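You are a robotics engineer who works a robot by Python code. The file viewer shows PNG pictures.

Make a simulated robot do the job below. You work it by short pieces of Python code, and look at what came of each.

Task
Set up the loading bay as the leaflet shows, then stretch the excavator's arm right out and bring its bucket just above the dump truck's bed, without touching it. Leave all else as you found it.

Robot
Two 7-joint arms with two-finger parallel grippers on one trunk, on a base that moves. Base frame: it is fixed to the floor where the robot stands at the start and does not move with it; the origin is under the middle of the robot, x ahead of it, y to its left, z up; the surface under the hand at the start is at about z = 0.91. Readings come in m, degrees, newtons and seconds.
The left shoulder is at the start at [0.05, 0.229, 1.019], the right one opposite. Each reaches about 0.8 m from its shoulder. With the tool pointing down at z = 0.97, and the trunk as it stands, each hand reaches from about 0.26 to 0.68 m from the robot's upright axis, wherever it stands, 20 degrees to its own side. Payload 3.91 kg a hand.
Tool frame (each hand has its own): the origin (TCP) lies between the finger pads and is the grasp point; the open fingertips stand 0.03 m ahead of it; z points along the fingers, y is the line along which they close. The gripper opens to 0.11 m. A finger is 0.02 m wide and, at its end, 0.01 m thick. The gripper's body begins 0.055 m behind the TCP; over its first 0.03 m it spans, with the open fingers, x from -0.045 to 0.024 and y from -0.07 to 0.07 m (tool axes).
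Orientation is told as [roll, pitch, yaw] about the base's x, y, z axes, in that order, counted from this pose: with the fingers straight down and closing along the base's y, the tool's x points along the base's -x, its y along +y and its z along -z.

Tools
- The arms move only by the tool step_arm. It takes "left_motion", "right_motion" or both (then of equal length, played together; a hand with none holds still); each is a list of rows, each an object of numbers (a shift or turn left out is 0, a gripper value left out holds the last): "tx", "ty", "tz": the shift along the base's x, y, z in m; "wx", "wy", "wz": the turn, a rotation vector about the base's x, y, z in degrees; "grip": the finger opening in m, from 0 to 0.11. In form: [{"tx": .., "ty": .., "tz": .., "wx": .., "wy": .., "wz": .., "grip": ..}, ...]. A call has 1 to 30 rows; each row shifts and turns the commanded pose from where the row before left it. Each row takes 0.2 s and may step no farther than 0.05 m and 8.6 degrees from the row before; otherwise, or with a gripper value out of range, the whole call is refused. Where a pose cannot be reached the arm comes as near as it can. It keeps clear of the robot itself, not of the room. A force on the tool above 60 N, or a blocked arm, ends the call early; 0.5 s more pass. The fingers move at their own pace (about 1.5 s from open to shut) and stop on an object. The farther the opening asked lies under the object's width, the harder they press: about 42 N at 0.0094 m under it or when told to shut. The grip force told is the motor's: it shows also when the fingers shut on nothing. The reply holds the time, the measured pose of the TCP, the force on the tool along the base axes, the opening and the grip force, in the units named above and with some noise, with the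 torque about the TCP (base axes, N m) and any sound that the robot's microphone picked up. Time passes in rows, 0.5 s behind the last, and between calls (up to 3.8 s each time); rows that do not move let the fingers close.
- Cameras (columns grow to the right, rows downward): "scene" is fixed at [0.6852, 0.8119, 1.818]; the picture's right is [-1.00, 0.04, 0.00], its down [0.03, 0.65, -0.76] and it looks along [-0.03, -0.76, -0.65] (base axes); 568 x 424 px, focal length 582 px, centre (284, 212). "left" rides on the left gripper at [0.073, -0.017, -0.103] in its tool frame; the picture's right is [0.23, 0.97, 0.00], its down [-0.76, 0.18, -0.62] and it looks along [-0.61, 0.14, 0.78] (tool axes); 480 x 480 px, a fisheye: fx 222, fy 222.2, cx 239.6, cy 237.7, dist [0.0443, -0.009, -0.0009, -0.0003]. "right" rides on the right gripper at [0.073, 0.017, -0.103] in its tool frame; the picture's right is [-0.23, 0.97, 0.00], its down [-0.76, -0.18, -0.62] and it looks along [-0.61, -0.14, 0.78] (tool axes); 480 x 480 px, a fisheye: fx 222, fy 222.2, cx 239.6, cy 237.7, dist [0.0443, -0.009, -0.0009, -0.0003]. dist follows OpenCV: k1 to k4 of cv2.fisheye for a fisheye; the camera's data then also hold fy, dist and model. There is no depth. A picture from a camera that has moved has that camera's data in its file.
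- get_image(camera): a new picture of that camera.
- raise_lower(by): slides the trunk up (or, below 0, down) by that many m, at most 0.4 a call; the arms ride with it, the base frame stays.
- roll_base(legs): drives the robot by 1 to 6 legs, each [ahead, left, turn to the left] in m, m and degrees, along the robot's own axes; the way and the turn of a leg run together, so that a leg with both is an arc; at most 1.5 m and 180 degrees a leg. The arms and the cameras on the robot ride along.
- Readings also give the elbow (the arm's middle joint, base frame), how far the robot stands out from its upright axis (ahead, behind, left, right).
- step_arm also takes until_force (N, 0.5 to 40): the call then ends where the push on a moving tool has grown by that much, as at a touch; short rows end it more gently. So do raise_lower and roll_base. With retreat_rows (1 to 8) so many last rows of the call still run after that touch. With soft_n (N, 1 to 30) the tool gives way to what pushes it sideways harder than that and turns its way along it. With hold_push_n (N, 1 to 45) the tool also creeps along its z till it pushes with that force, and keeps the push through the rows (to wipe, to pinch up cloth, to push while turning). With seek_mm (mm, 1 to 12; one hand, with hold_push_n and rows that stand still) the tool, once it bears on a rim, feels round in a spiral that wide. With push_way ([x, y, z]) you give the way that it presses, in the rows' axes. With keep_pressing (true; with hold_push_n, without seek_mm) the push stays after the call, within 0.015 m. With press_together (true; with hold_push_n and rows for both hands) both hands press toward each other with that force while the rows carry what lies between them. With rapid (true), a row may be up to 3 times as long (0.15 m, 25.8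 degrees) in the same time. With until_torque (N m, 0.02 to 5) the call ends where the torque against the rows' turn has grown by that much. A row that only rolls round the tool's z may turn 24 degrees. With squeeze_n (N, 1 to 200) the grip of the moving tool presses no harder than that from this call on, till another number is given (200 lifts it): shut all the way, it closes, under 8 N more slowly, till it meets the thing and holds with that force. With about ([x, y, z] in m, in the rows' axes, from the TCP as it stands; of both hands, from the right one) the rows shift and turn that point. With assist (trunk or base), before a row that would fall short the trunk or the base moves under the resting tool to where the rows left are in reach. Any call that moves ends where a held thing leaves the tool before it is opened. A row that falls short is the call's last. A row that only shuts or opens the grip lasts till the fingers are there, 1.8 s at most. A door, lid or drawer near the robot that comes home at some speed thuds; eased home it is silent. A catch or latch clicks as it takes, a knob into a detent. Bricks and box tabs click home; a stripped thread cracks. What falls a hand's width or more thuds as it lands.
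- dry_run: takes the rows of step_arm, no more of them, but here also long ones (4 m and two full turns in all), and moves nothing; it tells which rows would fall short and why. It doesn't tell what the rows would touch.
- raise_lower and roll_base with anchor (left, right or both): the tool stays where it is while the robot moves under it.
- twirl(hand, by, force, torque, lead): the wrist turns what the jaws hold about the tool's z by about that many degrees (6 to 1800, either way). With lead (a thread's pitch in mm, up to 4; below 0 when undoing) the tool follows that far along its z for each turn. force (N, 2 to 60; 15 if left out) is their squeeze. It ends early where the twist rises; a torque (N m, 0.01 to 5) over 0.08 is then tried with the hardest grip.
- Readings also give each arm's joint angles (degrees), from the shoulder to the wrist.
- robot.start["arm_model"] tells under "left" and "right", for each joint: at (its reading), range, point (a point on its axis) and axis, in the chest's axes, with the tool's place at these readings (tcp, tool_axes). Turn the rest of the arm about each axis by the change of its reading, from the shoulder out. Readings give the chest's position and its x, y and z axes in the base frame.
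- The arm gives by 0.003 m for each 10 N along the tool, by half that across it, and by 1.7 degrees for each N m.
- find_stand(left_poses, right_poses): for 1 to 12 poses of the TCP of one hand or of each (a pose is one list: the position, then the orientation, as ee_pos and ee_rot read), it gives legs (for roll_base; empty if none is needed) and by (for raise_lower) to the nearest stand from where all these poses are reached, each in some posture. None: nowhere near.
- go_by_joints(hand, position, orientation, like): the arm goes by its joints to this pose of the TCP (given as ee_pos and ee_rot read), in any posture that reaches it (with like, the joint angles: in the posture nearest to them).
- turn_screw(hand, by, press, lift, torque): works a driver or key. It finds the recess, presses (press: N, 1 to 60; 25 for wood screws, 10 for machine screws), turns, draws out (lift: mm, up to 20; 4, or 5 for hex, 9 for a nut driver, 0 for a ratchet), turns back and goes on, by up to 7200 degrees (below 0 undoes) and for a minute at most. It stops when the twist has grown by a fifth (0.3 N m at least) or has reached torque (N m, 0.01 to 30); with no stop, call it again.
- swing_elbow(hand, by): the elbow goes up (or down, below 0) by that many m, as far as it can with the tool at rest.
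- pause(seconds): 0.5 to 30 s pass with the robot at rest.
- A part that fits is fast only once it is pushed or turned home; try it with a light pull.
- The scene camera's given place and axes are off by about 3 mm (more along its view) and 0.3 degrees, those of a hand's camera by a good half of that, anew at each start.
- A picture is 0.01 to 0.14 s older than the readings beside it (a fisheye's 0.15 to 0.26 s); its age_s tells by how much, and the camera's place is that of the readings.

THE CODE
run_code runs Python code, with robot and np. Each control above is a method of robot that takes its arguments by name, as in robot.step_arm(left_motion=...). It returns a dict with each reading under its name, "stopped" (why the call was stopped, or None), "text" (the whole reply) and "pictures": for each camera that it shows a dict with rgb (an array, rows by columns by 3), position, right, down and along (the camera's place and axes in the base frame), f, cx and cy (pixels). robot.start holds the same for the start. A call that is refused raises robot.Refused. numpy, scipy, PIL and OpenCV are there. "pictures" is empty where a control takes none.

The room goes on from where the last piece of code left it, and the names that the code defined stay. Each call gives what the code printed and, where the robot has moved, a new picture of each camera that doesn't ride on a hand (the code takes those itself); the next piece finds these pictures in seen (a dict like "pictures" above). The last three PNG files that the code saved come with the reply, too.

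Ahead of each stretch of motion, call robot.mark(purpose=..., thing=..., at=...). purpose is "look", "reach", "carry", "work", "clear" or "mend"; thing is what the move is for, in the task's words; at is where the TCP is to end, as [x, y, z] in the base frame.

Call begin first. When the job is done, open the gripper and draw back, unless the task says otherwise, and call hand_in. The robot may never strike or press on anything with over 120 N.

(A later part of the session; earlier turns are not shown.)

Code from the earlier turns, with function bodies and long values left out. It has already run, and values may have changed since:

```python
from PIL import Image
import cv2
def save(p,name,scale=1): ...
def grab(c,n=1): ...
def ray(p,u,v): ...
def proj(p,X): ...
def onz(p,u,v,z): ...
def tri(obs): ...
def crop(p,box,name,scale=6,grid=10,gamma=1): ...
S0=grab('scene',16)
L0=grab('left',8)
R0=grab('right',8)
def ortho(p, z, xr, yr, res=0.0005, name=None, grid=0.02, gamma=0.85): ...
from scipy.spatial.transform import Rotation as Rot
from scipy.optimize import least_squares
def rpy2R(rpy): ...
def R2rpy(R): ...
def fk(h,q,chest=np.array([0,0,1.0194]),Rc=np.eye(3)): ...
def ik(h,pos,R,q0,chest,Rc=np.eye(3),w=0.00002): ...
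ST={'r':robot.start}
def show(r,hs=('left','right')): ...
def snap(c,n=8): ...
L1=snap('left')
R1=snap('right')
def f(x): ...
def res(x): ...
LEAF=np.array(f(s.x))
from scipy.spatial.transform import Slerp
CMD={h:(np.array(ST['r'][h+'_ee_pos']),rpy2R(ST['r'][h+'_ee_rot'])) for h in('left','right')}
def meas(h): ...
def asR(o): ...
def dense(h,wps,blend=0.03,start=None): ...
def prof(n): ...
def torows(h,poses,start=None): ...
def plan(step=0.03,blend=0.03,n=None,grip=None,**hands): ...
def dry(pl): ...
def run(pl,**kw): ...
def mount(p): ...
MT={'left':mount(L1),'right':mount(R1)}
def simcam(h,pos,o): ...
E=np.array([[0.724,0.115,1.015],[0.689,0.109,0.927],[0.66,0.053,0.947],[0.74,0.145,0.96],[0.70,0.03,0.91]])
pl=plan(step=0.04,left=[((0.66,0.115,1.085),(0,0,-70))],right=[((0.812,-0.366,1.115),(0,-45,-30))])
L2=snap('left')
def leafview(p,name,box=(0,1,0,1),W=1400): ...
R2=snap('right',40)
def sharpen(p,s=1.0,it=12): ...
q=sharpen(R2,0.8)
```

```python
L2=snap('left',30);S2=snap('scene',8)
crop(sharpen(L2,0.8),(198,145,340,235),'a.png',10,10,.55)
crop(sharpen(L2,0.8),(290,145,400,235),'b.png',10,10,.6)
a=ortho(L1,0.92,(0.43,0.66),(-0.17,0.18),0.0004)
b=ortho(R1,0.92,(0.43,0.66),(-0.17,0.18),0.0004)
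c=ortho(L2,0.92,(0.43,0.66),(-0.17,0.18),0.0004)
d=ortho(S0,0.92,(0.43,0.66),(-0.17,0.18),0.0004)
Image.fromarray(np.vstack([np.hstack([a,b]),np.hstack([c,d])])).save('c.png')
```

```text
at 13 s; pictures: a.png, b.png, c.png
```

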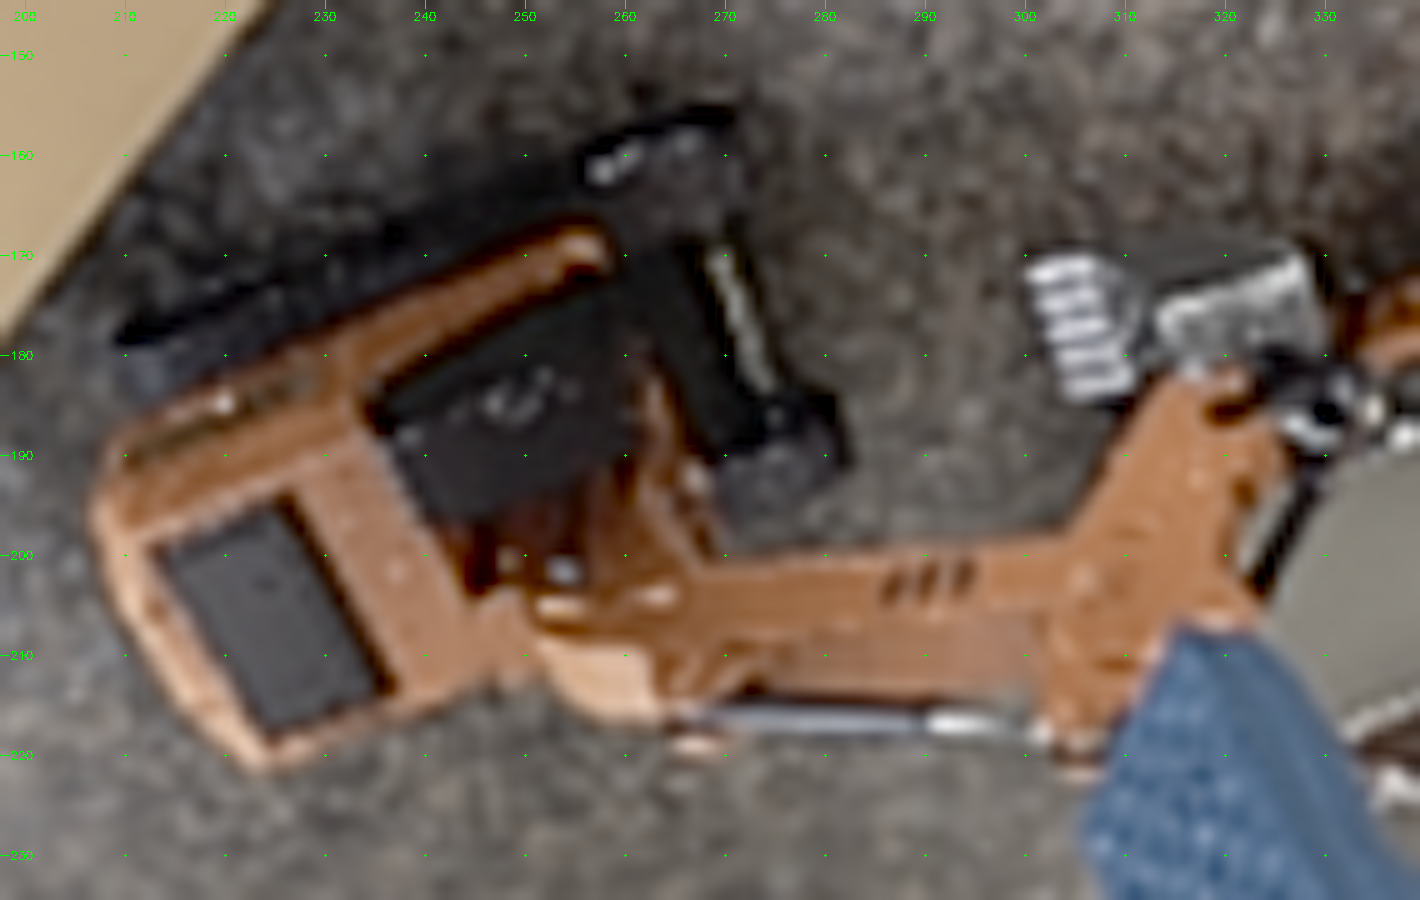

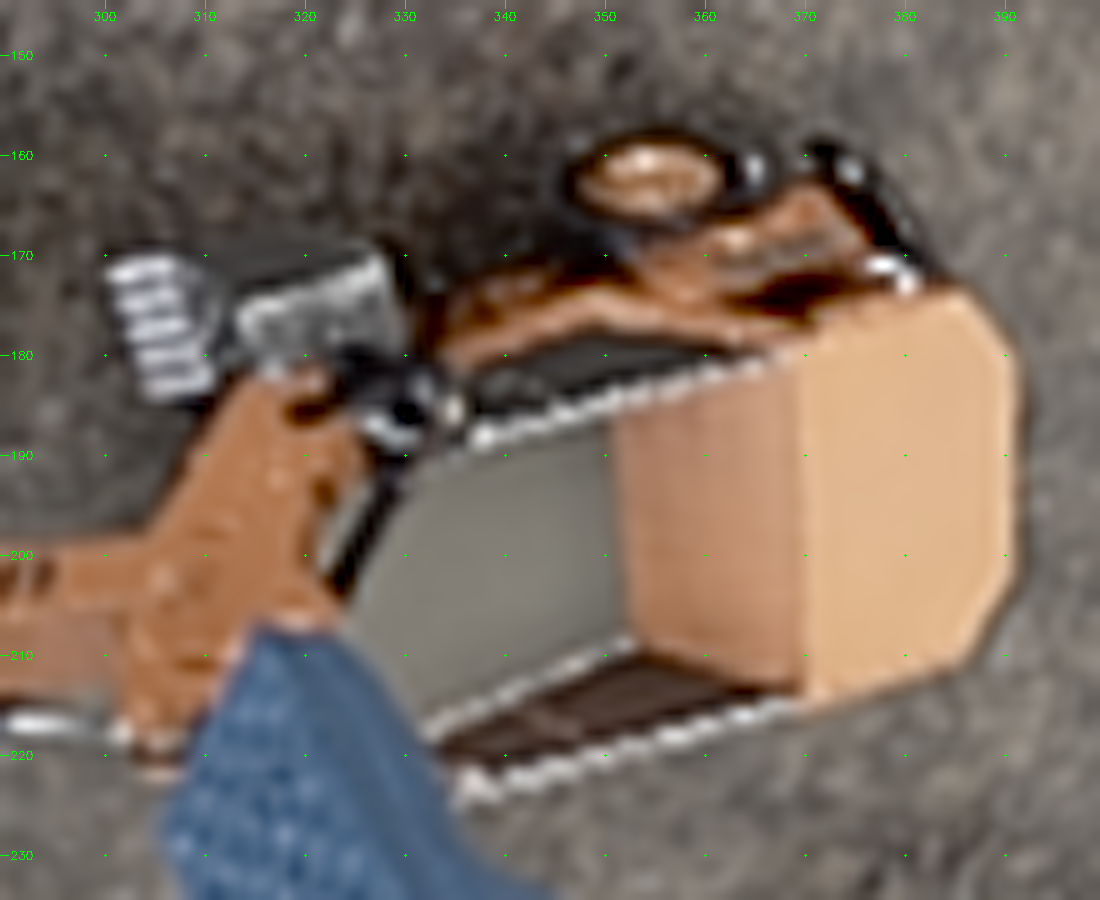

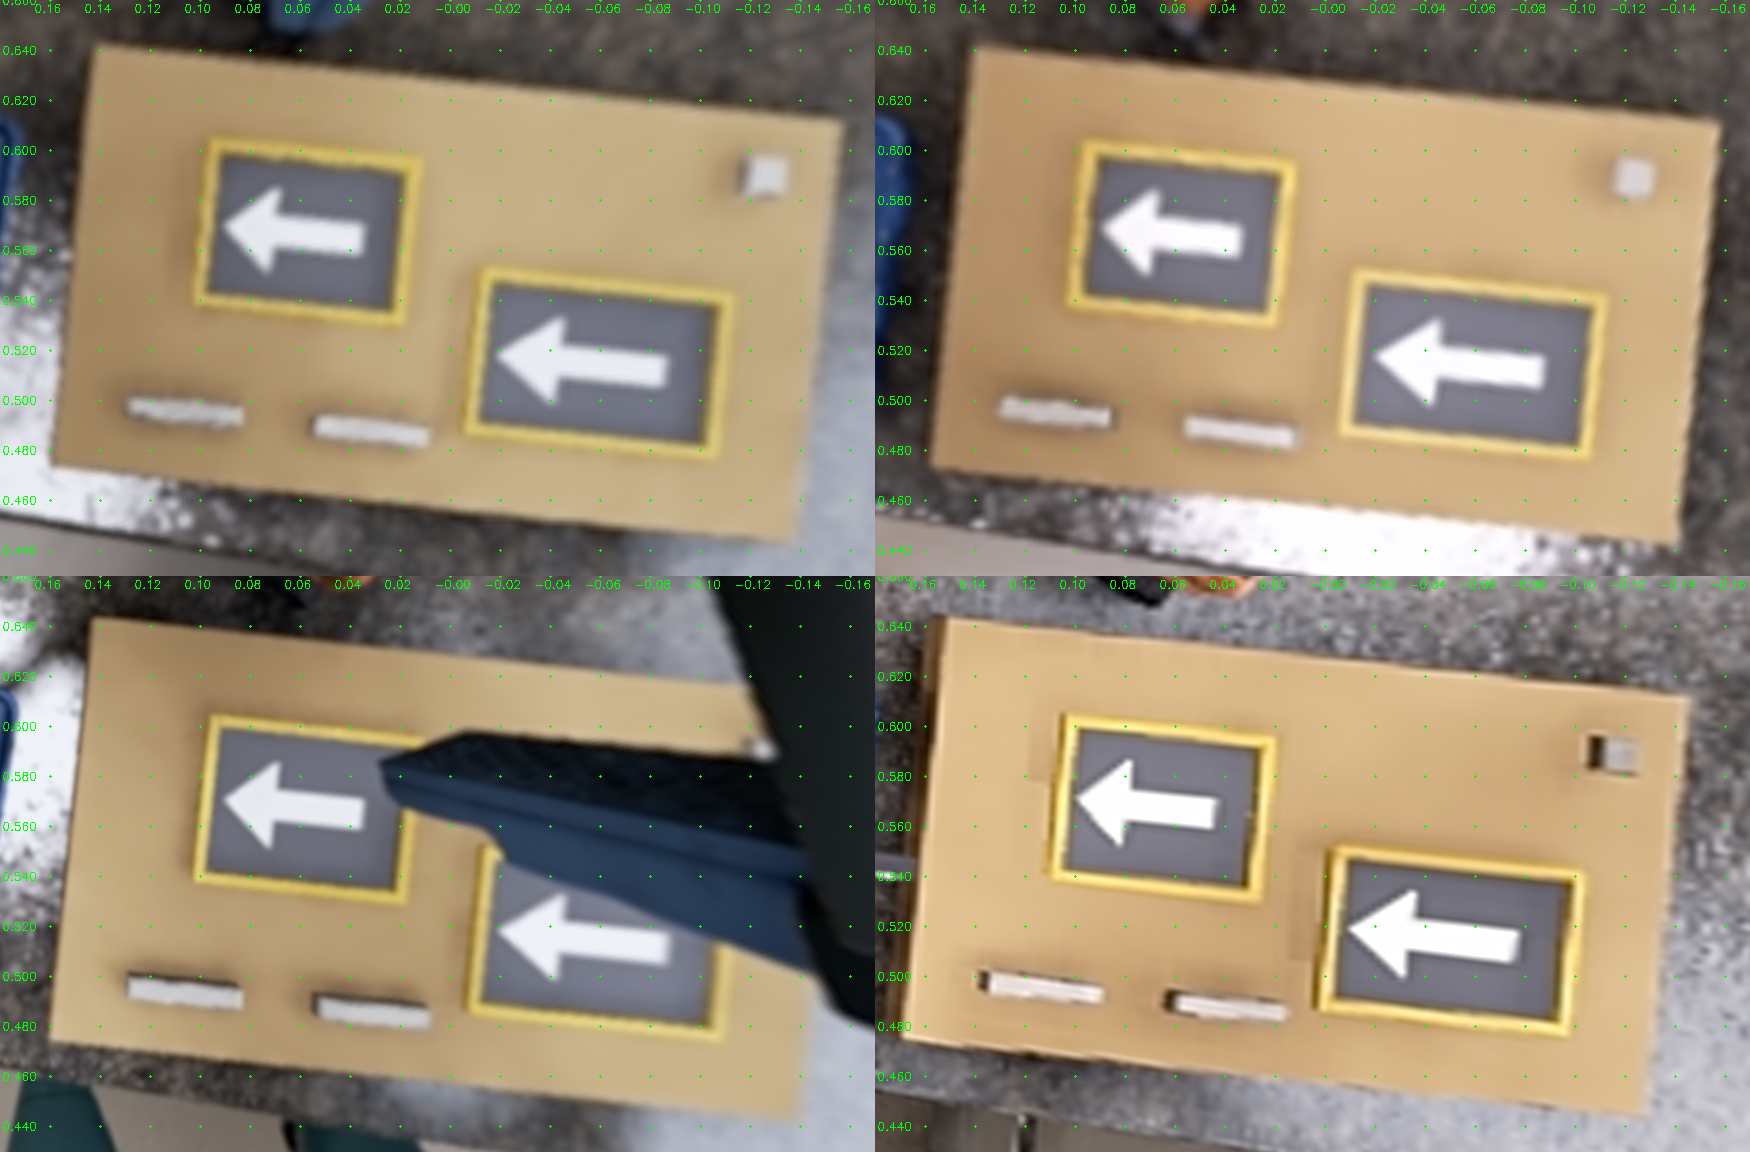

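```python
from scipy.ndimage import map_coordinates,gaussian_filter1d
CAL={'left':np.zeros(6),'right':np.zeros(6),'scene':np.zeros(6)}
def cal(p,c=None,extra=None):
    c=CAL[p['cam']] if c is None else c
    if extra is not None: c=c+extra
    A=np.stack([p['right'],p['down'],p['along']],1);U,_,V=np.linalg.svd(A);A=U@V
    q=dict(p);q['position']=p['position']+A@c[:3];A=A@cv2.Rodrigues(np.array(c[3:6]))[0]
    q['right'],q['down'],q['along']=A.T;return q
def mask_open(h):
    m=np.ones((480,480),np.uint8)
    if h=='left': poly=[(0,480),(30,360),(52,270),(70,232),(85,228),(118,187),(130,187),(146,168),(163,170),(162,202),(136,246),(322,280),(303,230),(314,203),(328,206),(353,240),(374,282),(384,285),(420,380),(480,480)]
    else: poly=[(0,480),(62,380),(92,284),(105,280),(130,232),(152,206),(166,207),(174,232),(155,280),(340,245),(312,200),(312,172),(330,172),(345,190),(358,190),(388,238),(400,238),(416,284),(440,370),(480,480)]
    cv2.fillPoly(m,[np.int32(poly)],0);yy,xx=np.mgrid[:480,:480];m[np.hypot(xx-240,yy-238)>248]=0;m[:3]=0;m[:,:3]=0;m[:,-3:]=0
    return m
MASK={h:mask_open(h) for h in('left','right')}
def findedges(p,A,B,chan,pol,rng=2.5,minc=12,trim=2.0,mask=None):
    # returns (t, uv) of edge points; normal = left of A->B rotated; pol None = either
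    ua,ub=proj(p,A),proj(p,B);L=np.linalg.norm(ub-ua)
    if L<2*trim+1: return []
    ts=np.linspace(trim/L,1-trim/L,max(int((L-2*trim)/1.0),1));out=[]
    img=p['rgbf']@np.array(chan,np.float32);H,W=img.shape
    s=np.arange(-rng-1.5,rng+1.51,0.1)
    for t in ts:
        u=proj(p,A+t*(B-A));d=proj(p,A+(t+.01)*(B-A))-u;d/=np.linalg.norm(d);n=np.array([d[1],-d[0]])
        if not(3<u[0]<W-4 and 3<u[1]<H-4):continue
        if mask is not None and not mask[int(u[1]),int(u[0])]:continue
        xy=(u+s[:,None]*n).astype(np.float32);v=cv2.remap(img,xy[None,:,0],xy[None,:,1],cv2.INTER_CUBIC)[0]
        g=gaussian_filter1d(v,5,order=1,mode='nearest')*10
        g=np.abs(g) if pol is None else g*pol
        g[np.abs(s)>rng]=0;i=np.argmax(g)
        if g[i]<minc or abs(s[i])>rng-.15:continue
        out.append((t,u+s[i]*n,n))
    return out
BP=dict(x=.543,y=.002,yaw=-5.9,z=.92,W=.17,L=.3,ex=-.0225,ey=-.0635,ew=.059,el=.092,tx=.018,ty=.057,tw=.059,tl=.076,kh=.003,
 eA0=-.030,eA1=.0145,eA2=.039,eAs=.006,eAh=.018,tA0=-.0225,tA1=.0125,tA2=.0335,tAs=.006,tAh=.018,
 sx=.060,sy=-.12,sw=.013,sh=.008,rx=-.059,r1=.024,r2=.099,rw=.007,rl=.044,rh=.007)
def B2W(P,b=None):
    b=b or BP;c,s=np.cos(np.radians(b['yaw'])),np.sin(np.radians(b['yaw']));P=np.asarray(P,float)
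    return np.stack([b['x']+c*P[...,0]-s*P[...,1],b['y']+s*P[...,0]+c*P[...,1],b['z']+P[...,2]],-1)
def W2B(P,b=None):
    b=b or BP;c,s=np.cos(np.radians(b['yaw'])),np.sin(np.radians(b['yaw']));P=np.asarray(P,float)-[b['x'],b['y'],b['z']]
    return np.stack([c*P[...,0]+s*P[...,1],-s*P[...,0]+c*P[...,1],P[...,2]],-1)
def rect(x,y,w,l,z): return [(x-w/2,y-l/2,z),(x+w/2,y-l/2,z),(x+w/2,y+l/2,z),(x-w/2,y+l/2,z)]
GR=(.33,.34,.33);YB=(.5,.5,-1);BL_=(0,0,1)
def board_edges(b,campos):
    E=[];cb=W2B(campos,b)
    def poly(P,chan,pol,kind,zf=None):
        P=np.array(P)
        for i in range(len(P)):
            a,c=P[i].copy(),P[(i+1)%len(P)].copy();d=c-a;out=np.array([d[1],-d[0],0]);facing=(cb-a)@out>0
            if zf is not None:
                z=zf(facing)
                if z is None: continue
                a[2]=c[2]=z
            E.append((a,c,chan,pol,kind))
    poly(rect(0,0,b['W'],b['L'],0),YB,1,0,lambda f:None if f else 0)
    for k in 'et':
        x,y=b[k+'x'],b[k+'y'];a0,a1,a2,s,h=[b[k+n] for n in('A0','A1','A2','As','Ah')]
        poly([(x-s,y+a0,0),(x+s,y+a0,0),(x+s,y+a1,0),(x+h,y+a1,0),(x,y+a2,0),(x-h,y+a1,0),(x-s,y+a1,0)],GR,1,1)
        poly(rect(x,y,b[k+'w'],b[k+'l'],0),YB,-1,2,lambda f:b['kh'] if f else 0)
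    poly(rect(b['sx'],b['sy'],b['sw'],b['sw'],b['sh']),BL_,1,3)
    for k in('r1','r2'): poly(rect(b['rx'],b[k],b['rw'],b['rl'],b['rh']),BL_,1,3)
    A=B2W(np.array([e[0] for e in E]),b);C=B2W(np.array([e[1] for e in E]),b)
    return A,C,[e[2:] for e in E]
EX={}
def bundle(pics,rng=2.5):
    obs={}
    for nm,p in pics.items():
        q=cal(p,extra=EX.get(nm));A,C,meta=board_edges(BP,p['position']);o=[]
        for i in range(len(A)):
            for t,u,n in findedges(q,A[i],C[i],meta[i][0],meta[i][1],rng,mask=p.get('mask',MASK.get(p['cam'])),minc=10): o.append((i,t,*u,*n,meta[i][2]))
        obs[nm]=np.array(o)
    keys=list(BP);nk=len(keys);names=list(pics);cams=['left','right','scene']
    x0=np.r_[[BP[k] for k in keys],np.concatenate([CAL[c] for c in cams]),np.concatenate([np.r_[EX.get(n,np.zeros(6)),0] for n in names])]
    sg={'left':np.r_[[.0015]*2,.0025,[np.radians(.18)]*3],'scene':np.r_[[.003]*2,.006,[np.radians(.3)]*3]};sg['right']=sg['left']
    se=np.r_[[.0003]*3,[np.radians(.06)]*3,.3]
    def res(x,rep=False):
        b=dict(zip(keys,x[:nk]));C_={c:x[nk+6*i:nk+6*i+6] for i,c in enumerate(cams)};r=[]
        for j,nm in enumerate(names):
            p=pics[nm];e=x[nk+18+7*j:nk+25+7*j];q=cal(p,C_[p['cam']],e[:6]);o=obs[nm];A,C,_=board_edges(b,p['position']);i=o[:,0].astype(int)
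            u=proj(q,A[i]+o[:,1:2]*(C[i]-A[i]));d=((u-o[:,2:4])*o[:,4:6]).sum(1)-e[6]*((o[:,6]==1)|(o[:,6]==3))
            if rep: print(nm,len(d),'rms %.2f'%np.sqrt(np.mean(d**2)),(e[:3]*1000).round(2),np.degrees(e[3:6]).round(2),e[6].round(2))
            d=np.sign(d)*np.sqrt(np.log1p((d/.4)**2))*.4
            r+= [d/0.6,e/se]
        for c in cams:r.append(C_[c]/sg[c])
        r.append((x[:nk]-x0[:nk])/np.array([2 if k=='yaw' else .01 for k in keys]))
        return np.concatenate(r)
    s=least_squares(res,x0,x_scale='jac',max_nfev=15);x=s.x;res(x,True)
    BP.update(dict(zip(keys,x[:nk])))
    for i,c in enumerate(cams):CAL[c]=x[nk+6*i:nk+6*i+6];print(c,(CAL[c][:3]*1000).round(2),np.degrees(CAL[c][3:]).round(2))
    for j,nm in enumerate(names):EX[nm]=x[nk+18+7*j:nk+24+7*j]
    sd=np.sqrt(np.diag(np.linalg.inv(s.jac.T@s.jac)))
    print({k:round(v,4) for k,v in BP.items()},'sd',sd[:4])
CAL['scene']=np.array([0,0,0,np.radians(.3),0,0])
print(onz(cal(S0),347,284,.92),onz(S0,347,284,.92))
PICS=dict(L0=L0,R0=R0,L1=L1,R1=R1,L2=L2,S0=S0)
import time;t=time.time()
bundle(PICS,3);bundle(PICS,1.5);print(time.time()-t)
```

```text
[ 0.5182 -0.0171  0.92  ] [ 0.5192 -0.0084  0.92  ]
L0 293 rms 0.25 [-0.15 -0.31 -0.25] [ 0.08 -0.08  0.04] 0.08
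R0 525 rms 0.19 [-0.24 -0.09 -0.13] [ 0.   -0.03 -0.08] -0.01
L1 615 rms 0.18 [0.1  0.36 0.27] [-0.09  0.01  0.04] 0.05
R1 815 rms 0.19 [0.3  0.03 0.12] [-0.03  0.04  0.11] 0.04
L2 845 rms 0.20 [-0.02  0.02 -0.03] [ 0.02  0.06 -0.08] 0.06
S0 611 rms 0.19 [-0.    0.02  0.04] [0.02 0.   0.  ] -0.06
left [-1.63  1.62 -0.57] [ 0.03 -0.05  0.07]
right [ 1.43 -1.41 -0.6 ] [-0.22  0.11  0.29]
scene [-0.33  1.66 16.72] [0.44 0.07 0.01]
{'x': np.float64(0.5436), 'y': np.float64(0.0036), 'yaw': np.float64(-6.0823), 'z': np.float64(0.9267), 'W': np.float64(0.1676), 'L': np.float64(0.2967), 'ex': np.float64(-0.022), 'ey': np.float64(-0.0615), 'ew': np.float64(0.0563), 'el': np.float64(0.0901), 'tx': np.float64(0.0176), 'ty': np.float64(0.0577), 'tw': np.float64(0.0566), 'tl': np.float64(0.0745), 'kh': np.float64(0.0032), 'eA0': np.float64(-0.028), 'eA1': np.float64(0.0137), 'eA2': np.float64(0.039), 'eAs': np.float64(0.0062), 'eAh': np.float64(0.0185), 'tA0': np.float64(-0.0228), 'tA1': np.float64(0.0117), 'tA2': np.float64(0.0321), 'tAs': np.float64(0.0061), 'tAh': np.float64(0.0183), 'sx': np.float64(0.0568), 'sy': np.float64(-0.1169), 'sw': np.float64(0.0132), 'sh': np.float64(0.0062), 'rx': np.float64(-0.0574), 'r1': np.float64(0.0229), 'r2': np.float64(0.0979), 'rw': np.float64(0.0073), 'rl': np.float64(0.0435), 'rh': np.float64(0.0052)} sd [0.0005 0.0006 0.1018 0.0016]
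L0 347 rms 0.18 [-0.15 -0.29 -0.26] [ 0.07 -0.08  0.05] 0.09
R0 511 rms 0.18 [-0.23 -0.06 -0.12] [-0.   -0.03 -0.07] 0.01
L1 616 rms 0.18 [0.11 0.35 0.26] [-0.08  0.02  0.03] 0.05
R1 815 rms 0.19 [0.29 0.01 0.11] [-0.02  0.04  0.11] 0.04
L2 852 rms 0.20 [-0.03  0.01 -0.01] [ 0.02  0.06 -0.08] 0.05
S0 613 rms 0.18 [-0.    0.01  0.04] [0.02 0.   0.  ] -0.05
left [-1.79  1.85 -1.09] [-0.   -0.04  0.08]
right [ 1.62 -1.21 -0.83] [-0.24  0.11  0.29]
scene [-0.3   1.32 17.01] [0.44 0.08 0.02]
{'x': np.float64(0.5436), 'y': np.float64(0.0036), 'yaw': np.float64(-6.0852), 'z': np.float64(0.9274), 'W': np.float64(0.1674), 'L': np.float64(0.2965), 'ex': np.float64(-0.022), 'ey': np.float64(-0.0614), 'ew': np.float64(0.0562), 'el': np.float64(0.0901), 'tx': np.float64(0.0176), 'ty': np.float64(0.0577), 'tw': np.float64(0.0565), 'tl': np.float64(0.0744), 'kh': np.float64(0.0031), 'eA0': np.float64(-0.0279), 'eA1': np.float64(0.0138), 'eA2': np.float64(0.039), 'eAs': np.float64(0.0062), 'eAh': np.float64(0.0184), 'tA0': np.float64(-0.0228), 'tA1': np.float64(0.0116), 'tA2': np.float64(0.0321), 'tAs': np.float64(0.0061), 'tAh': np.float64(0.0184), 'sx': np.float64(0.0569), 'sy': np.float64(-0.1169), 'sw': np.float64(0.0134), 'sh': np.float64(0.006), 'rx': np.float64(-0.0574), 'r1': np.float64(0.0227), 'r2': np.float64(0.0978), 'rw': np.float64(0.0073), 'rl': np.float64(0.0437), 'rh': np.float64(0.0051)} sd [0.0005 0.0005 0.1017 0.0016]
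4.208243370056152
at 13 s; pictures: none, as the robot has not moved
```

```python
bundle(dict(L1=L1,R1=R1,L2=L2,S0=S0),1.5)
print()
bundle(dict(L0=L0,R0=R0,S0=S0),1.5)
crop(L2,(105,160,180,250),'a.png',10,10,.6)
crop(L1,(295,195,380,295),'b.png',10,10,.6)
for h in('left','right'):
    p=simcam(h,(0,0,0),np.eye(3))
    print(h,proj(p,[[.01,-.055,.03],[-.01,-.055,.03],[.01,.055,.03],[-.01,.055,.03]]))
```

```text
L1 619 rms 0.16 [ 0.02  0.2  -0.17] [-0.01 -0.06  0.04] 0.06
R1 814 rms 0.20 [ 0.02  0.01 -0.  ] [-0.01  0.01  0.02] 0.05
L2 851 rms 0.20 [-0.06 -0.14  0.18] [ 0.02  0.06 -0.06] 0.07
S0 612 rms 0.16 [-0.    0.01  0.03] [ 0.02 -0.   -0.  ] -0.04
left [-1.22  1.35  0.54] [ 0.06  0.03 -0.1 ]
right [ 0.62  0.21 -0.01] [-0.12  0.1   0.2 ]
scene [-0.02  1.42 11.46] [ 0.4  -0.01 -0.12]
{'x': np.float64(0.5439), 'y': np.float64(0.0021), 'yaw': np.float64(-5.9133), 'z': np.float64(0.9234), 'W': np.float64(0.1688), 'L': np.float64(0.2989), 'ex': np.float64(-0.0222), 'ey': np.float64(-0.0621), 'ew': np.float64(0.0563), 'el': np.float64(0.0912), 'tx': np.float64(0.0177), 'ty': np.float64(0.0581), 'tw': np.float64(0.057), 'tl': np.float64(0.0751), 'kh': np.float64(0.0034), 'eA0': np.float64(-0.0281), 'eA1': np.float64(0.0141), 'eA2': np.float64(0.0394), 'eAs': np.float64(0.0062), 'eAh': np.float64(0.0184), 'tA0': np.float64(-0.023), 'tA1': np.float64(0.0117), 'tA2': np.float64(0.0323), 'tAs': np.float64(0.0061), 'tAh': np.float64(0.0185), 'sx': np.float64(0.0571), 'sy': np.float64(-0.118), 'sw': np.float64(0.0137), 'sh': np.float64(0.0062), 'rx': np.float64(-0.0581), 'r1': np.float64(0.0228), 'r2': np.float64(0.0983), 'rw': np.float64(0.0073), 'rl': np.float64(0.0442), 'rh': np.float64(0.0046)} sd [0.0006 0.0007 0.1161 0.002 ]

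L0 270 rms 0.15 [-0.01  0.01 -0.02] [0.01 0.   0.01] 0.06
R0 422 rms 0.15 [-0.   -0.01 -0.01] [-0.01  0.   -0.  ] -0.01
S0 612 rms 0.16 [-0.01  0.02  0.01] [ 0.02 -0.   -0.  ] -0.01
left [-0.16  0.25 -1.31] [0.05 0.04 0.06]
right [-0.07 -0.31 -0.48] [-0.11  0.04 -0.03]
scene [-1.48  1.72  2.39] [ 0.38 -0.07 -0.06]
{'x': np.float64(0.546), 'y': np.float64(0.003), 'yaw': np.float64(-5.9206), 'z': np.float64(0.9217), 'W': np.float64(0.1702), 'L': np.float64(0.3006), 'ex': np.float64(-0.0221), 'ey': np.float64(-0.0621), 'ew': np.float64(0.0569), 'el': np.float64(0.0916), 'tx': np.float64(0.0179), 'ty': np.float64(0.0585), 'tw': np.float64(0.057), 'tl': np.float64(0.0761), 'kh': np.float64(0.0034), 'eA0': np.float64(-0.0284), 'eA1': np.float64(0.0139), 'eA2': np.float64(0.0396), 'eAs': np.float64(0.0063), 'eAh': np.float64(0.0187), 'tA0': np.float64(-0.0224), 'tA1': np.float64(0.0124), 'tA2': np.float64(0.0332), 'tAs': np.float64(0.006), 'tAh': np.float64(0.0189), 'sx': np.float64(0.0582), 'sy': np.float64(-0.1186), 'sw': np.float64(0.0138), 'sh': np.float64(0.0061), 'rx': np.float64(-0.0584), 'r1': np.float64(0.0227), 'r2': np.float64(0.0985), 'rw': np.float64(0.0068), 'rl': np.float64(0.0442), 'rh': np.float64(0.005)} sd [0.0017 0.0014 0.1339 0.0022]
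left [[161.5434 174.8884]
 [160.3031 200.9603]
 [318.3007 207.7566]
 [307.5909 229.6716]]
right [[163.4516 206.5635]
 [173.9035 228.4477]
 [319.1486 174.4668]
 [320.2449 200.3194]]
at 13 s; pictures: a.png, b.png
```

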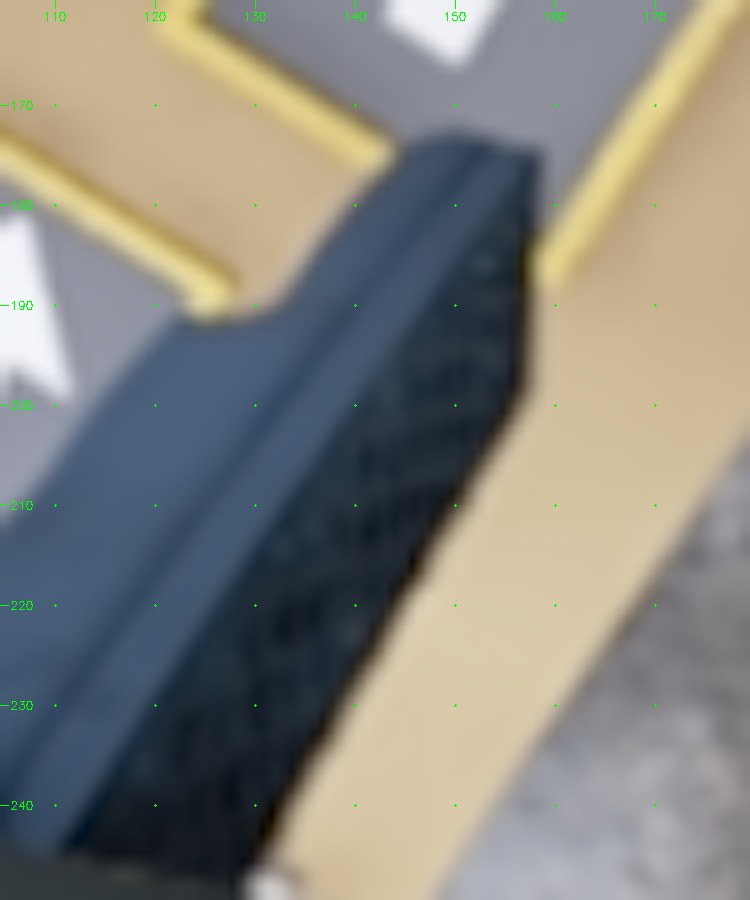

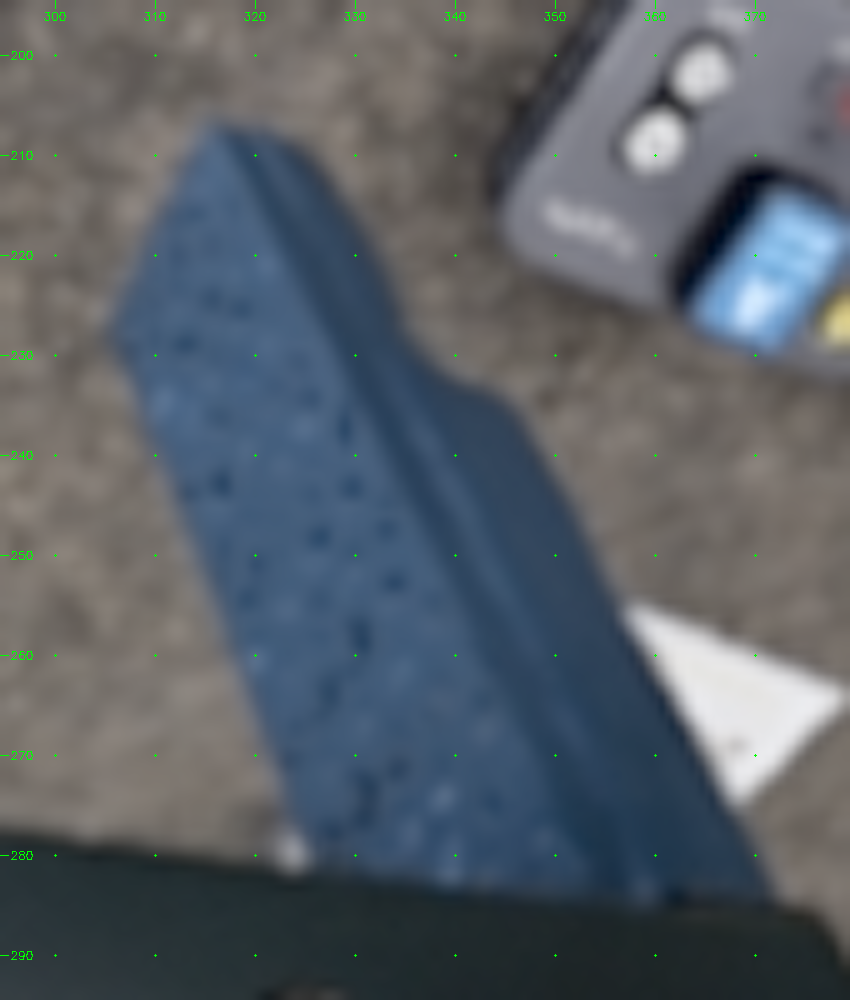

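```python
a=crop(R1,(130,195,190,255),'a.png',10,10,.6)
b=crop(R2,(295,160,355,220),'a.png',10,10,.6)
c=crop(R2,(130,195,190,255),'a.png',10,10,.6)
d=crop(R0,(295,160,355,220),'a.png',10,10,.6)
Image.fromarray(np.vstack([np.hstack([a,b]),np.hstack([c,d])])).save('a.png')
for p in (L0,L1,L2,R0,R1,R2):
    t,A=mount(p);print(p['cam'],t,np.degrees(Rot.from_matrix(A@MT[p['cam']][1].T).as_rotvec()))
print([robot.get_image(camera='left')['pictures']['left']['position'] for _ in range(4)])
print([robot.get_image(camera='left')['pictures']['left']['along'] for _ in range(4)])
```

```text
left [ 0.0723 -0.0161 -0.1026] [ 0.1445 -0.054   0.0703]
left [ 0.0727 -0.0174 -0.1022] [ 0.  0. -0.]
left [ 0.0727 -0.0171 -0.1034] [-0.0145 -0.2042 -0.073 ]
right [ 0.0745  0.0161 -0.1035] [-0.1848 -0.1245  0.0656]
right [ 0.0731  0.016  -0.1037] [-0.  0.  0.]
right [ 0.0723  0.0161 -0.1043] [ 0.0557 -0.1331 -0.0623]
[array([0.6187, 0.177 , 1.1882]), array([0.6187, 0.177 , 1.1882]), array([0.6187, 0.177 , 1.1882]), array([0.6187, 0.177 , 1.1882])]
[array([ 0.337 , -0.5225, -0.7831]), array([ 0.337 , -0.5225, -0.7831]), array([ 0.337 , -0.5225, -0.7831]), array([ 0.337 , -0.5225, -0.7831])]
at 13 s; pictures: a.png
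```

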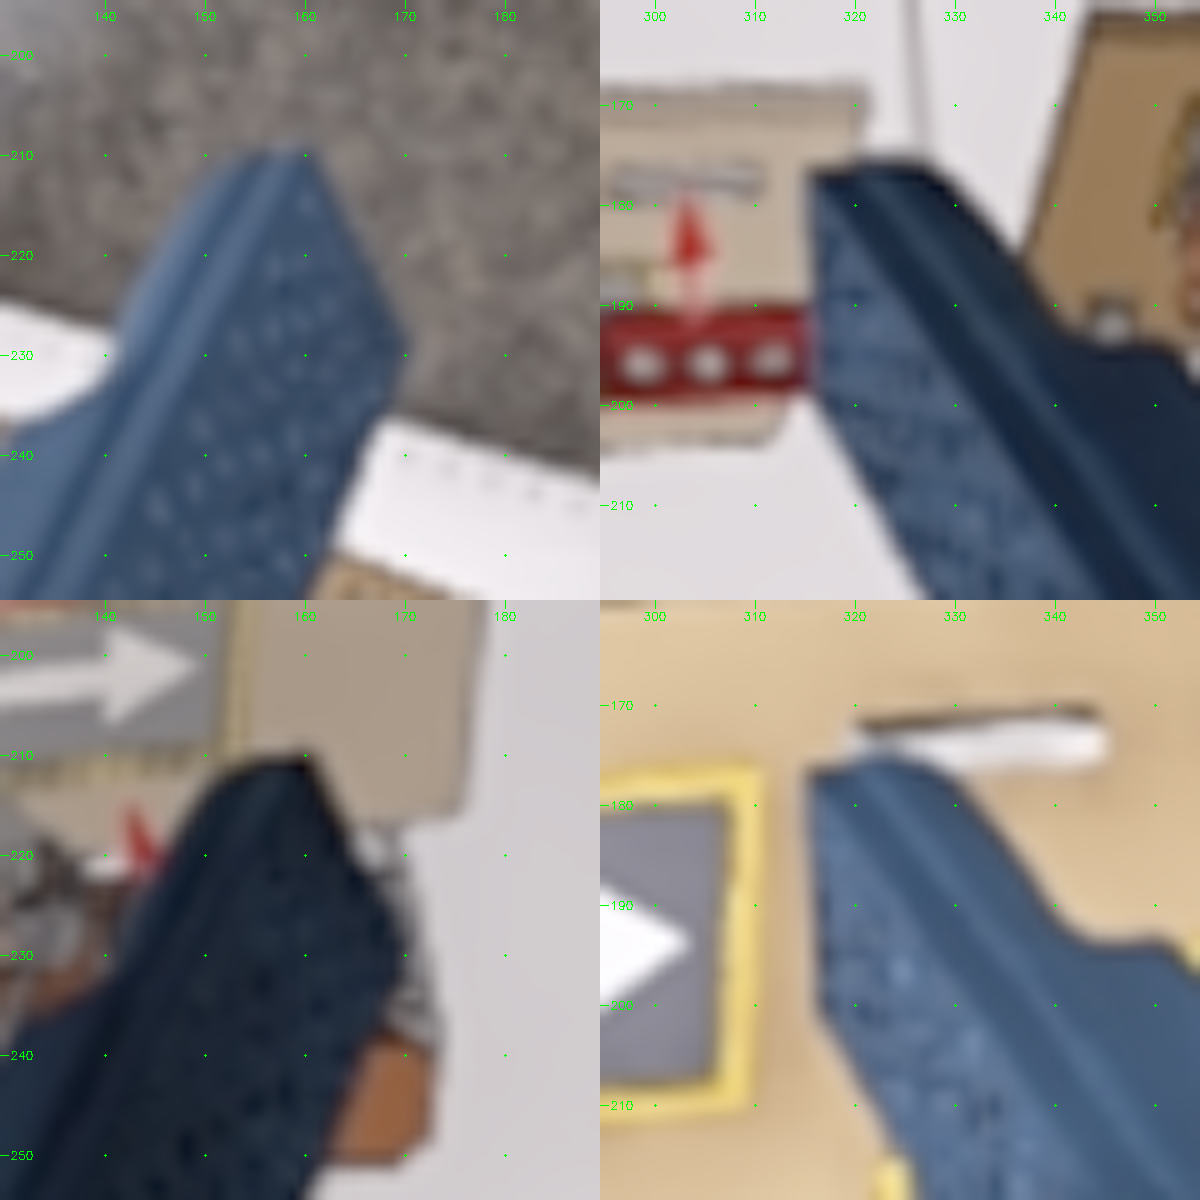

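```python
Mi=np.diag([1,-1,1.]);Mc=np.diag([-1,1,1.])
ts=[];As=[]
for p in (L0,L1,L2,R0,R1,R2):
    t,A=mount(p)
    if p['cam']=='right': t=Mi@t;A=Mi@A@Mc
    ts.append(t);As.append(A)
t=np.mean(ts,0);t[1]=-0.0168;U,_,V=np.linalg.svd(np.mean(As,0));A=U@V
MT={'left':(t,A),'right':(Mi@t,Mi@A@Mc)};print(MT['left'])
def toolpose(p):
    t,A=MT[p['cam']];B=np.stack([p['right'],p['down'],p['along']],1);U,_,V=np.linalg.svd(B);R=U@V@A.T
    return p['position']-R@t,R
FT=np.array([[.0095,-.055,.03],[-.0095,-.055,.03],[.0095,.055,.03],[-.0095,.055,.03]])
FUV={'left':np.array([(158.7,174.3),(157.2,199.5),(315.5,206.2),(305.3,228)]),'right':np.array([(160.7,209),(170.7,229.3),(314.9,176.3),(316,200.3)])}
ODO=np.zeros(3)
def odo(p,o):
    q=dict(p);R=cv2.Rodrigues(np.array([0,0,o[2]]))[0]
    for k in('position','right','down','along'):q[k]=R@p[k]
    q['position']=q['position']+[o[0],o[1],0];return q
def C(nm):
    p=PICS[nm]
    return cal(odo(p,ODO) if nm in('L0','R0') else p,extra=EX.get(nm))
ZPRIOR=[0.922,0.005]
def bundle(pics,rng=2.5,sp=.0004,sr=.08,verbose=True):
    global ODO
    obs={}
    for nm,p in pics.items():
        q=C(nm);A,Cc,meta=board_edges(BP,p['position']);o=[]
        for i in range(len(A)):
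            for t,u,n in findedges(q,A[i],Cc[i],meta[i][0],meta[i][1],rng,mask=p.get('mask',MASK.get(p['cam'])),minc=10): o.append((i,t,*u,*n,meta[i][2]))
        obs[nm]=np.array(o)
    keys=list(BP);nk=len(keys);names=list(pics);cams=['left','right','scene']
    x0=np.r_[[BP[k] for k in keys],np.concatenate([CAL[c] for c in cams]),np.concatenate([np.r_[EX.get(n,np.zeros(6)),0] for n in names]),ODO]
    sg={'left':np.r_[[.0015]*2,.0025,[np.radians(.18)]*3],'scene':np.r_[[.003]*2,.008,[np.radians(.3)]*3]};sg['right']=sg['left']
    se=np.r_[[sp]*3,[np.radians(sr)]*3,.3]
    def res(x,rep=False):
        b=dict(zip(keys,x[:nk]));C_={c:x[nk+6*i:nk+6*i+6] for i,c in enumerate(cams)};r=[]
        for j,nm in enumerate(names):
            p=pics[nm];e=x[nk+18+7*j:nk+25+7*j];q=cal(odo(p,x[-3:]) if nm in('L0','R0') else p,C_[p['cam']],e[:6]);o=obs[nm];A,Cc,_=board_edges(b,p['position']);i=o[:,0].astype(int)
            u=proj(q,A[i]+o[:,1:2]*(Cc[i]-A[i]));d=((u-o[:,2:4])*o[:,4:6]).sum(1)-e[6]*((o[:,6]==1)|(o[:,6]==3))
            if rep: print(nm,len(d),'rms %.2f'%np.sqrt(np.mean(d**2)),'dpos',((q['position']-cal(p,C_[p['cam']])['position'])*1000).round(2),np.degrees(e[3:6]).round(2),e[6].round(2))
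            d=np.sign(d)*np.sqrt(np.log1p((d/.4)**2))*.4
            r+= [d/0.6,e/se]
        for c in cams:r.append(C_[c]/sg[c])
        for c in cams[:2]:
            d=proj(cal(simcam(c,(0,0,0),np.eye(3)),C_[c]),FT)-FUV[c];r.append(d.ravel()/.4)
            if rep: print(c,'fing',d.ravel().round(1))
        r.append((x[:nk]-x0[:nk])/np.array([2 if k=='yaw' else .01 for k in keys]));r.append(x[-3:]/[.003,.003,.004]);r.append([(b['z']-ZPRIOR[0])/ZPRIOR[1]])
        return np.concatenate(r)
    s=least_squares(res,x0,x_scale='jac',max_nfev=15);x=s.x
    if verbose: res(x,True)
    BP.update({k:float(v) for k,v in zip(keys,x[:nk])});ODO=x[-3:]
    for i,c in enumerate(cams):
        CAL[c]=x[nk+6*i:nk+6*i+6]
        if verbose:print(c,(CAL[c][:3]*1000).round(2),np.degrees(CAL[c][3:]).round(2))
    for j,nm in enumerate(names):EX[nm]=x[nk+18+7*j:nk+24+7*j]
    sd=np.sqrt(np.diag(np.linalg.inv(s.jac.T@s.jac)))
    if verbose:print({k:round(v,4) for k,v in BP.items()},'sd',sd[:4],'odo',ODO)
bundle(PICS,2.5,verbose=False);bundle(PICS,1.5)
def T(name,*o):
    X,e=tri([(C(n),u,v) for n,u,v in o]);print(name,X,'err',np.abs(e).max());return X
K={}
K['gFL']=T('grille FL',('S0',274.7,306.3),('R1',328.5,167.5),('L2',226.3,193.3))
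K['gRL']=T('grille RL',('S0',280.3,300),('R1',323,164.5),('L2',212,199.7))
K['gRR']=T('grille RR',('S0',267,295),('L2',223.7,218.7))
K['gFR']=T('grille FR',('S0',262.5,300.7),('L2',237,213))
K['stop']=T('stick top',('S0',246.5,302),('L1',165,241),('R1',360,198.5),('L2',305.5,219.5))
K['deckFL']=T('deck FL',('S0',267,331),('L1',173,196),('R1',343,169),('L2',258,168.5))
K['lug']=T('boom lug',('S0',257.5,299),('L1',154.5,221),('L2',267,218.5))
K['trFL']=T('track FL',('S0',264,343),('L2',271,157))
K['trRL']=T('track RL',('S0',286.5,313),('L2',208.5,179))
K['trFR']=T('track FR',('S0',241.5,331),('L2',283,191.5))
```

```text
(array([ 0.0729, -0.0168, -0.1033]), array([[ 0.2268, -0.7627, -0.6056],
       [ 0.974 ,  0.1774,  0.1412],
       [-0.0003, -0.6219,  0.7831]]))
L0 349 rms 0.19 dpos [-2.7  -1.68  0.01] [ 0.03 -0.03  0.07] 0.08
R0 511 rms 0.17 dpos [-2.24 -1.56 -0.5 ] [ 0.02 -0.02 -0.07] 0.01
L1 617 rms 0.18 dpos [0.5  0.09 0.5 ] [-0.12 -0.11  0.01] 0.04
R1 814 rms 0.19 dpos [ 0.19 -0.04  0.33] [-0.08  0.01  0.1 ] 0.04
L2 853 rms 0.20 dpos [-0.67 -0.05 -0.29] [ 0.09  0.03 -0.12] 0.05
S0 613 rms 0.19 dpos [ 0.02  0.03 -0.05] [0.03 0.   0.  ] -0.05
left fing [-0.   0.   0.5 -0.4 -0.   0.6  0.1 -0.3]
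right fing [-0.2 -0.2 -0.1  0.   0.  -0.2  0.3  0.2]
left [1.69 0.39 1.02] [ 0.06 -0.09  0.  ]
right [ 1.79 -1.19 -1.11] [-0.18 -0.02  0.17]
scene [-1.1   3.16  4.97] [0.41 0.02 0.02]
{'x': 0.5441, 'y': 0.003, 'yaw': -6.0365, 'z': 0.9211, 'W': 0.1698, 'L': 0.3007, 'ex': -0.0222, 'ey': -0.0622, 'ew': 0.0571, 'el': 0.0914, 'tx': 0.0179, 'ty': 0.0585, 'tw': 0.0573, 'tl': 0.0755, 'kh': 0.0032, 'eA0': -0.0284, 'eA1': 0.014, 'eA2': 0.0396, 'eAs': 0.0062, 'eAh': 0.0186, 'tA0': -0.0231, 'tA1': 0.0118, 'tA2': 0.0326, 'tAs': 0.0062, 'tAh': 0.0186, 'sx': 0.0577, 'sy': -0.1185, 'sw': 0.0137, 'sh': 0.0062, 'rx': -0.0582, 'r1': 0.0247, 'r2': 0.0992, 'rw': 0.0074, 'rl': 0.0444, 'rh': 0.005} sd [0.0005 0.0005 0.084  0.0008] odo [-0.0024 -0.0018  0.0005]
grille FL [0.6712 0.0667 0.9525] err 1.1
grille RL [0.6603 0.053  0.956 ] err 0.3
grille RR [0.6863 0.0365 0.954 ] err 0.1
grille FR [0.6951 0.0541 0.9572] err 0.4
stick top [0.7251 0.1166 1.0248] err 3.7
deck FL [0.6884 0.1088 0.934 ] err 0.6
boom lug [0.7048 0.0922 1.0072] err 0.9
track FL [0.6953 0.1281 0.9238] err 0.7
track RL [0.6479 0.0608 0.9263] err 0.8
track FR [0.7371 0.0995 0.9251] err 0.2
at 13 s; pictures: none, as the robot has not moved
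```

```python
def planeview(p,O,U,V,ur,vr,res=0.00025,grid=0.01,gamma=.65,sharp=True):
    if sharp and p.get('model'): p=sharpen(p,0.8)
    us=np.arange(ur[0],ur[1],res);vs=np.arange(vr[1],vr[0],-res)
    X=np.asarray(O)+us[None,:,None]*np.asarray(U)+vs[:,None,None]*np.asarray(V)
    uv=proj(p,X).astype(np.float32);a=cv2.remap(p['rgbf'].astype(np.float32),uv[...,0],uv[...,1],cv2.INTER_CUBIC)
    a=(255*(np.clip(a,0,255)/255)**gamma).astype(np.uint8).copy()
    if grid:
        gu=np.arange(np.ceil(ur[0]/grid-1e-6)*grid,ur[1],grid);gv=np.arange(np.ceil(vr[0]/grid-1e-6)*grid,vr[1],grid)
        for v in gv:
            r=int(round((vr[1]-v)/res));cv2.putText(a,'%d'%round(v*1000),(2,r+4),0,.36,(0,255,0),1)
            for u in gu: cv2.circle(a,(int(round((u-ur[0])/res)),r),1,(0,255,0),-1)
        for u in gu: cv2.putText(a,'%d'%round(u*1000),(int(round((u-ur[0])/res))-9,12),0,.36,(0,255,0),1)
    return a
def tile(ims,n,name):
    while len(ims)%n: ims=ims+[np.zeros_like(ims[0])]
    Image.fromarray(np.vstack([np.hstack(ims[i:i+n]) for i in range(0,len(ims),n)])).save(name)
Z=np.array([0,0,1.])
def hd(a): return np.array([np.cos(np.radians(a)),np.sin(np.radians(a)),0])
EO=np.array([0.6925,0.0802,0.91]);EH=55.3;U=hd(EH);V=hd(EH+90)
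for k,X in K.items(): print(k,((X-EO)@np.stack([U,V,Z],1)*1000).round(1))
tile([planeview(C(n),EO+V*0.0,U,Z,(-.06,.11),(-.005,.135)) for n in('L2','L1','S0','R1')],2,'a.png')
tile([planeview(C(n),EO+Z*z,U,V,(-.06,.06),(-.045,.045),.0002) for n in('L2','S0') for z in(.012,.045)],2,'b.png')
```

```text
gFL [-23.2   9.9  42.5]
gRL [-40.7  11.   46. ]
gRR [-39.5 -19.8  44. ]
gFR [-20.  -16.9  47.2]
stop [ 48.5  -6.  114.8]
deckFL [21.1 19.6 24. ]
lug [16.9 -3.3 97.2]
trFL [41.  25.  13.8]
trRL [-41.3  25.6  16.3]
trFR [ 41.2 -25.7  15.1]
at 13 s; pictures: a.png, b.png
```

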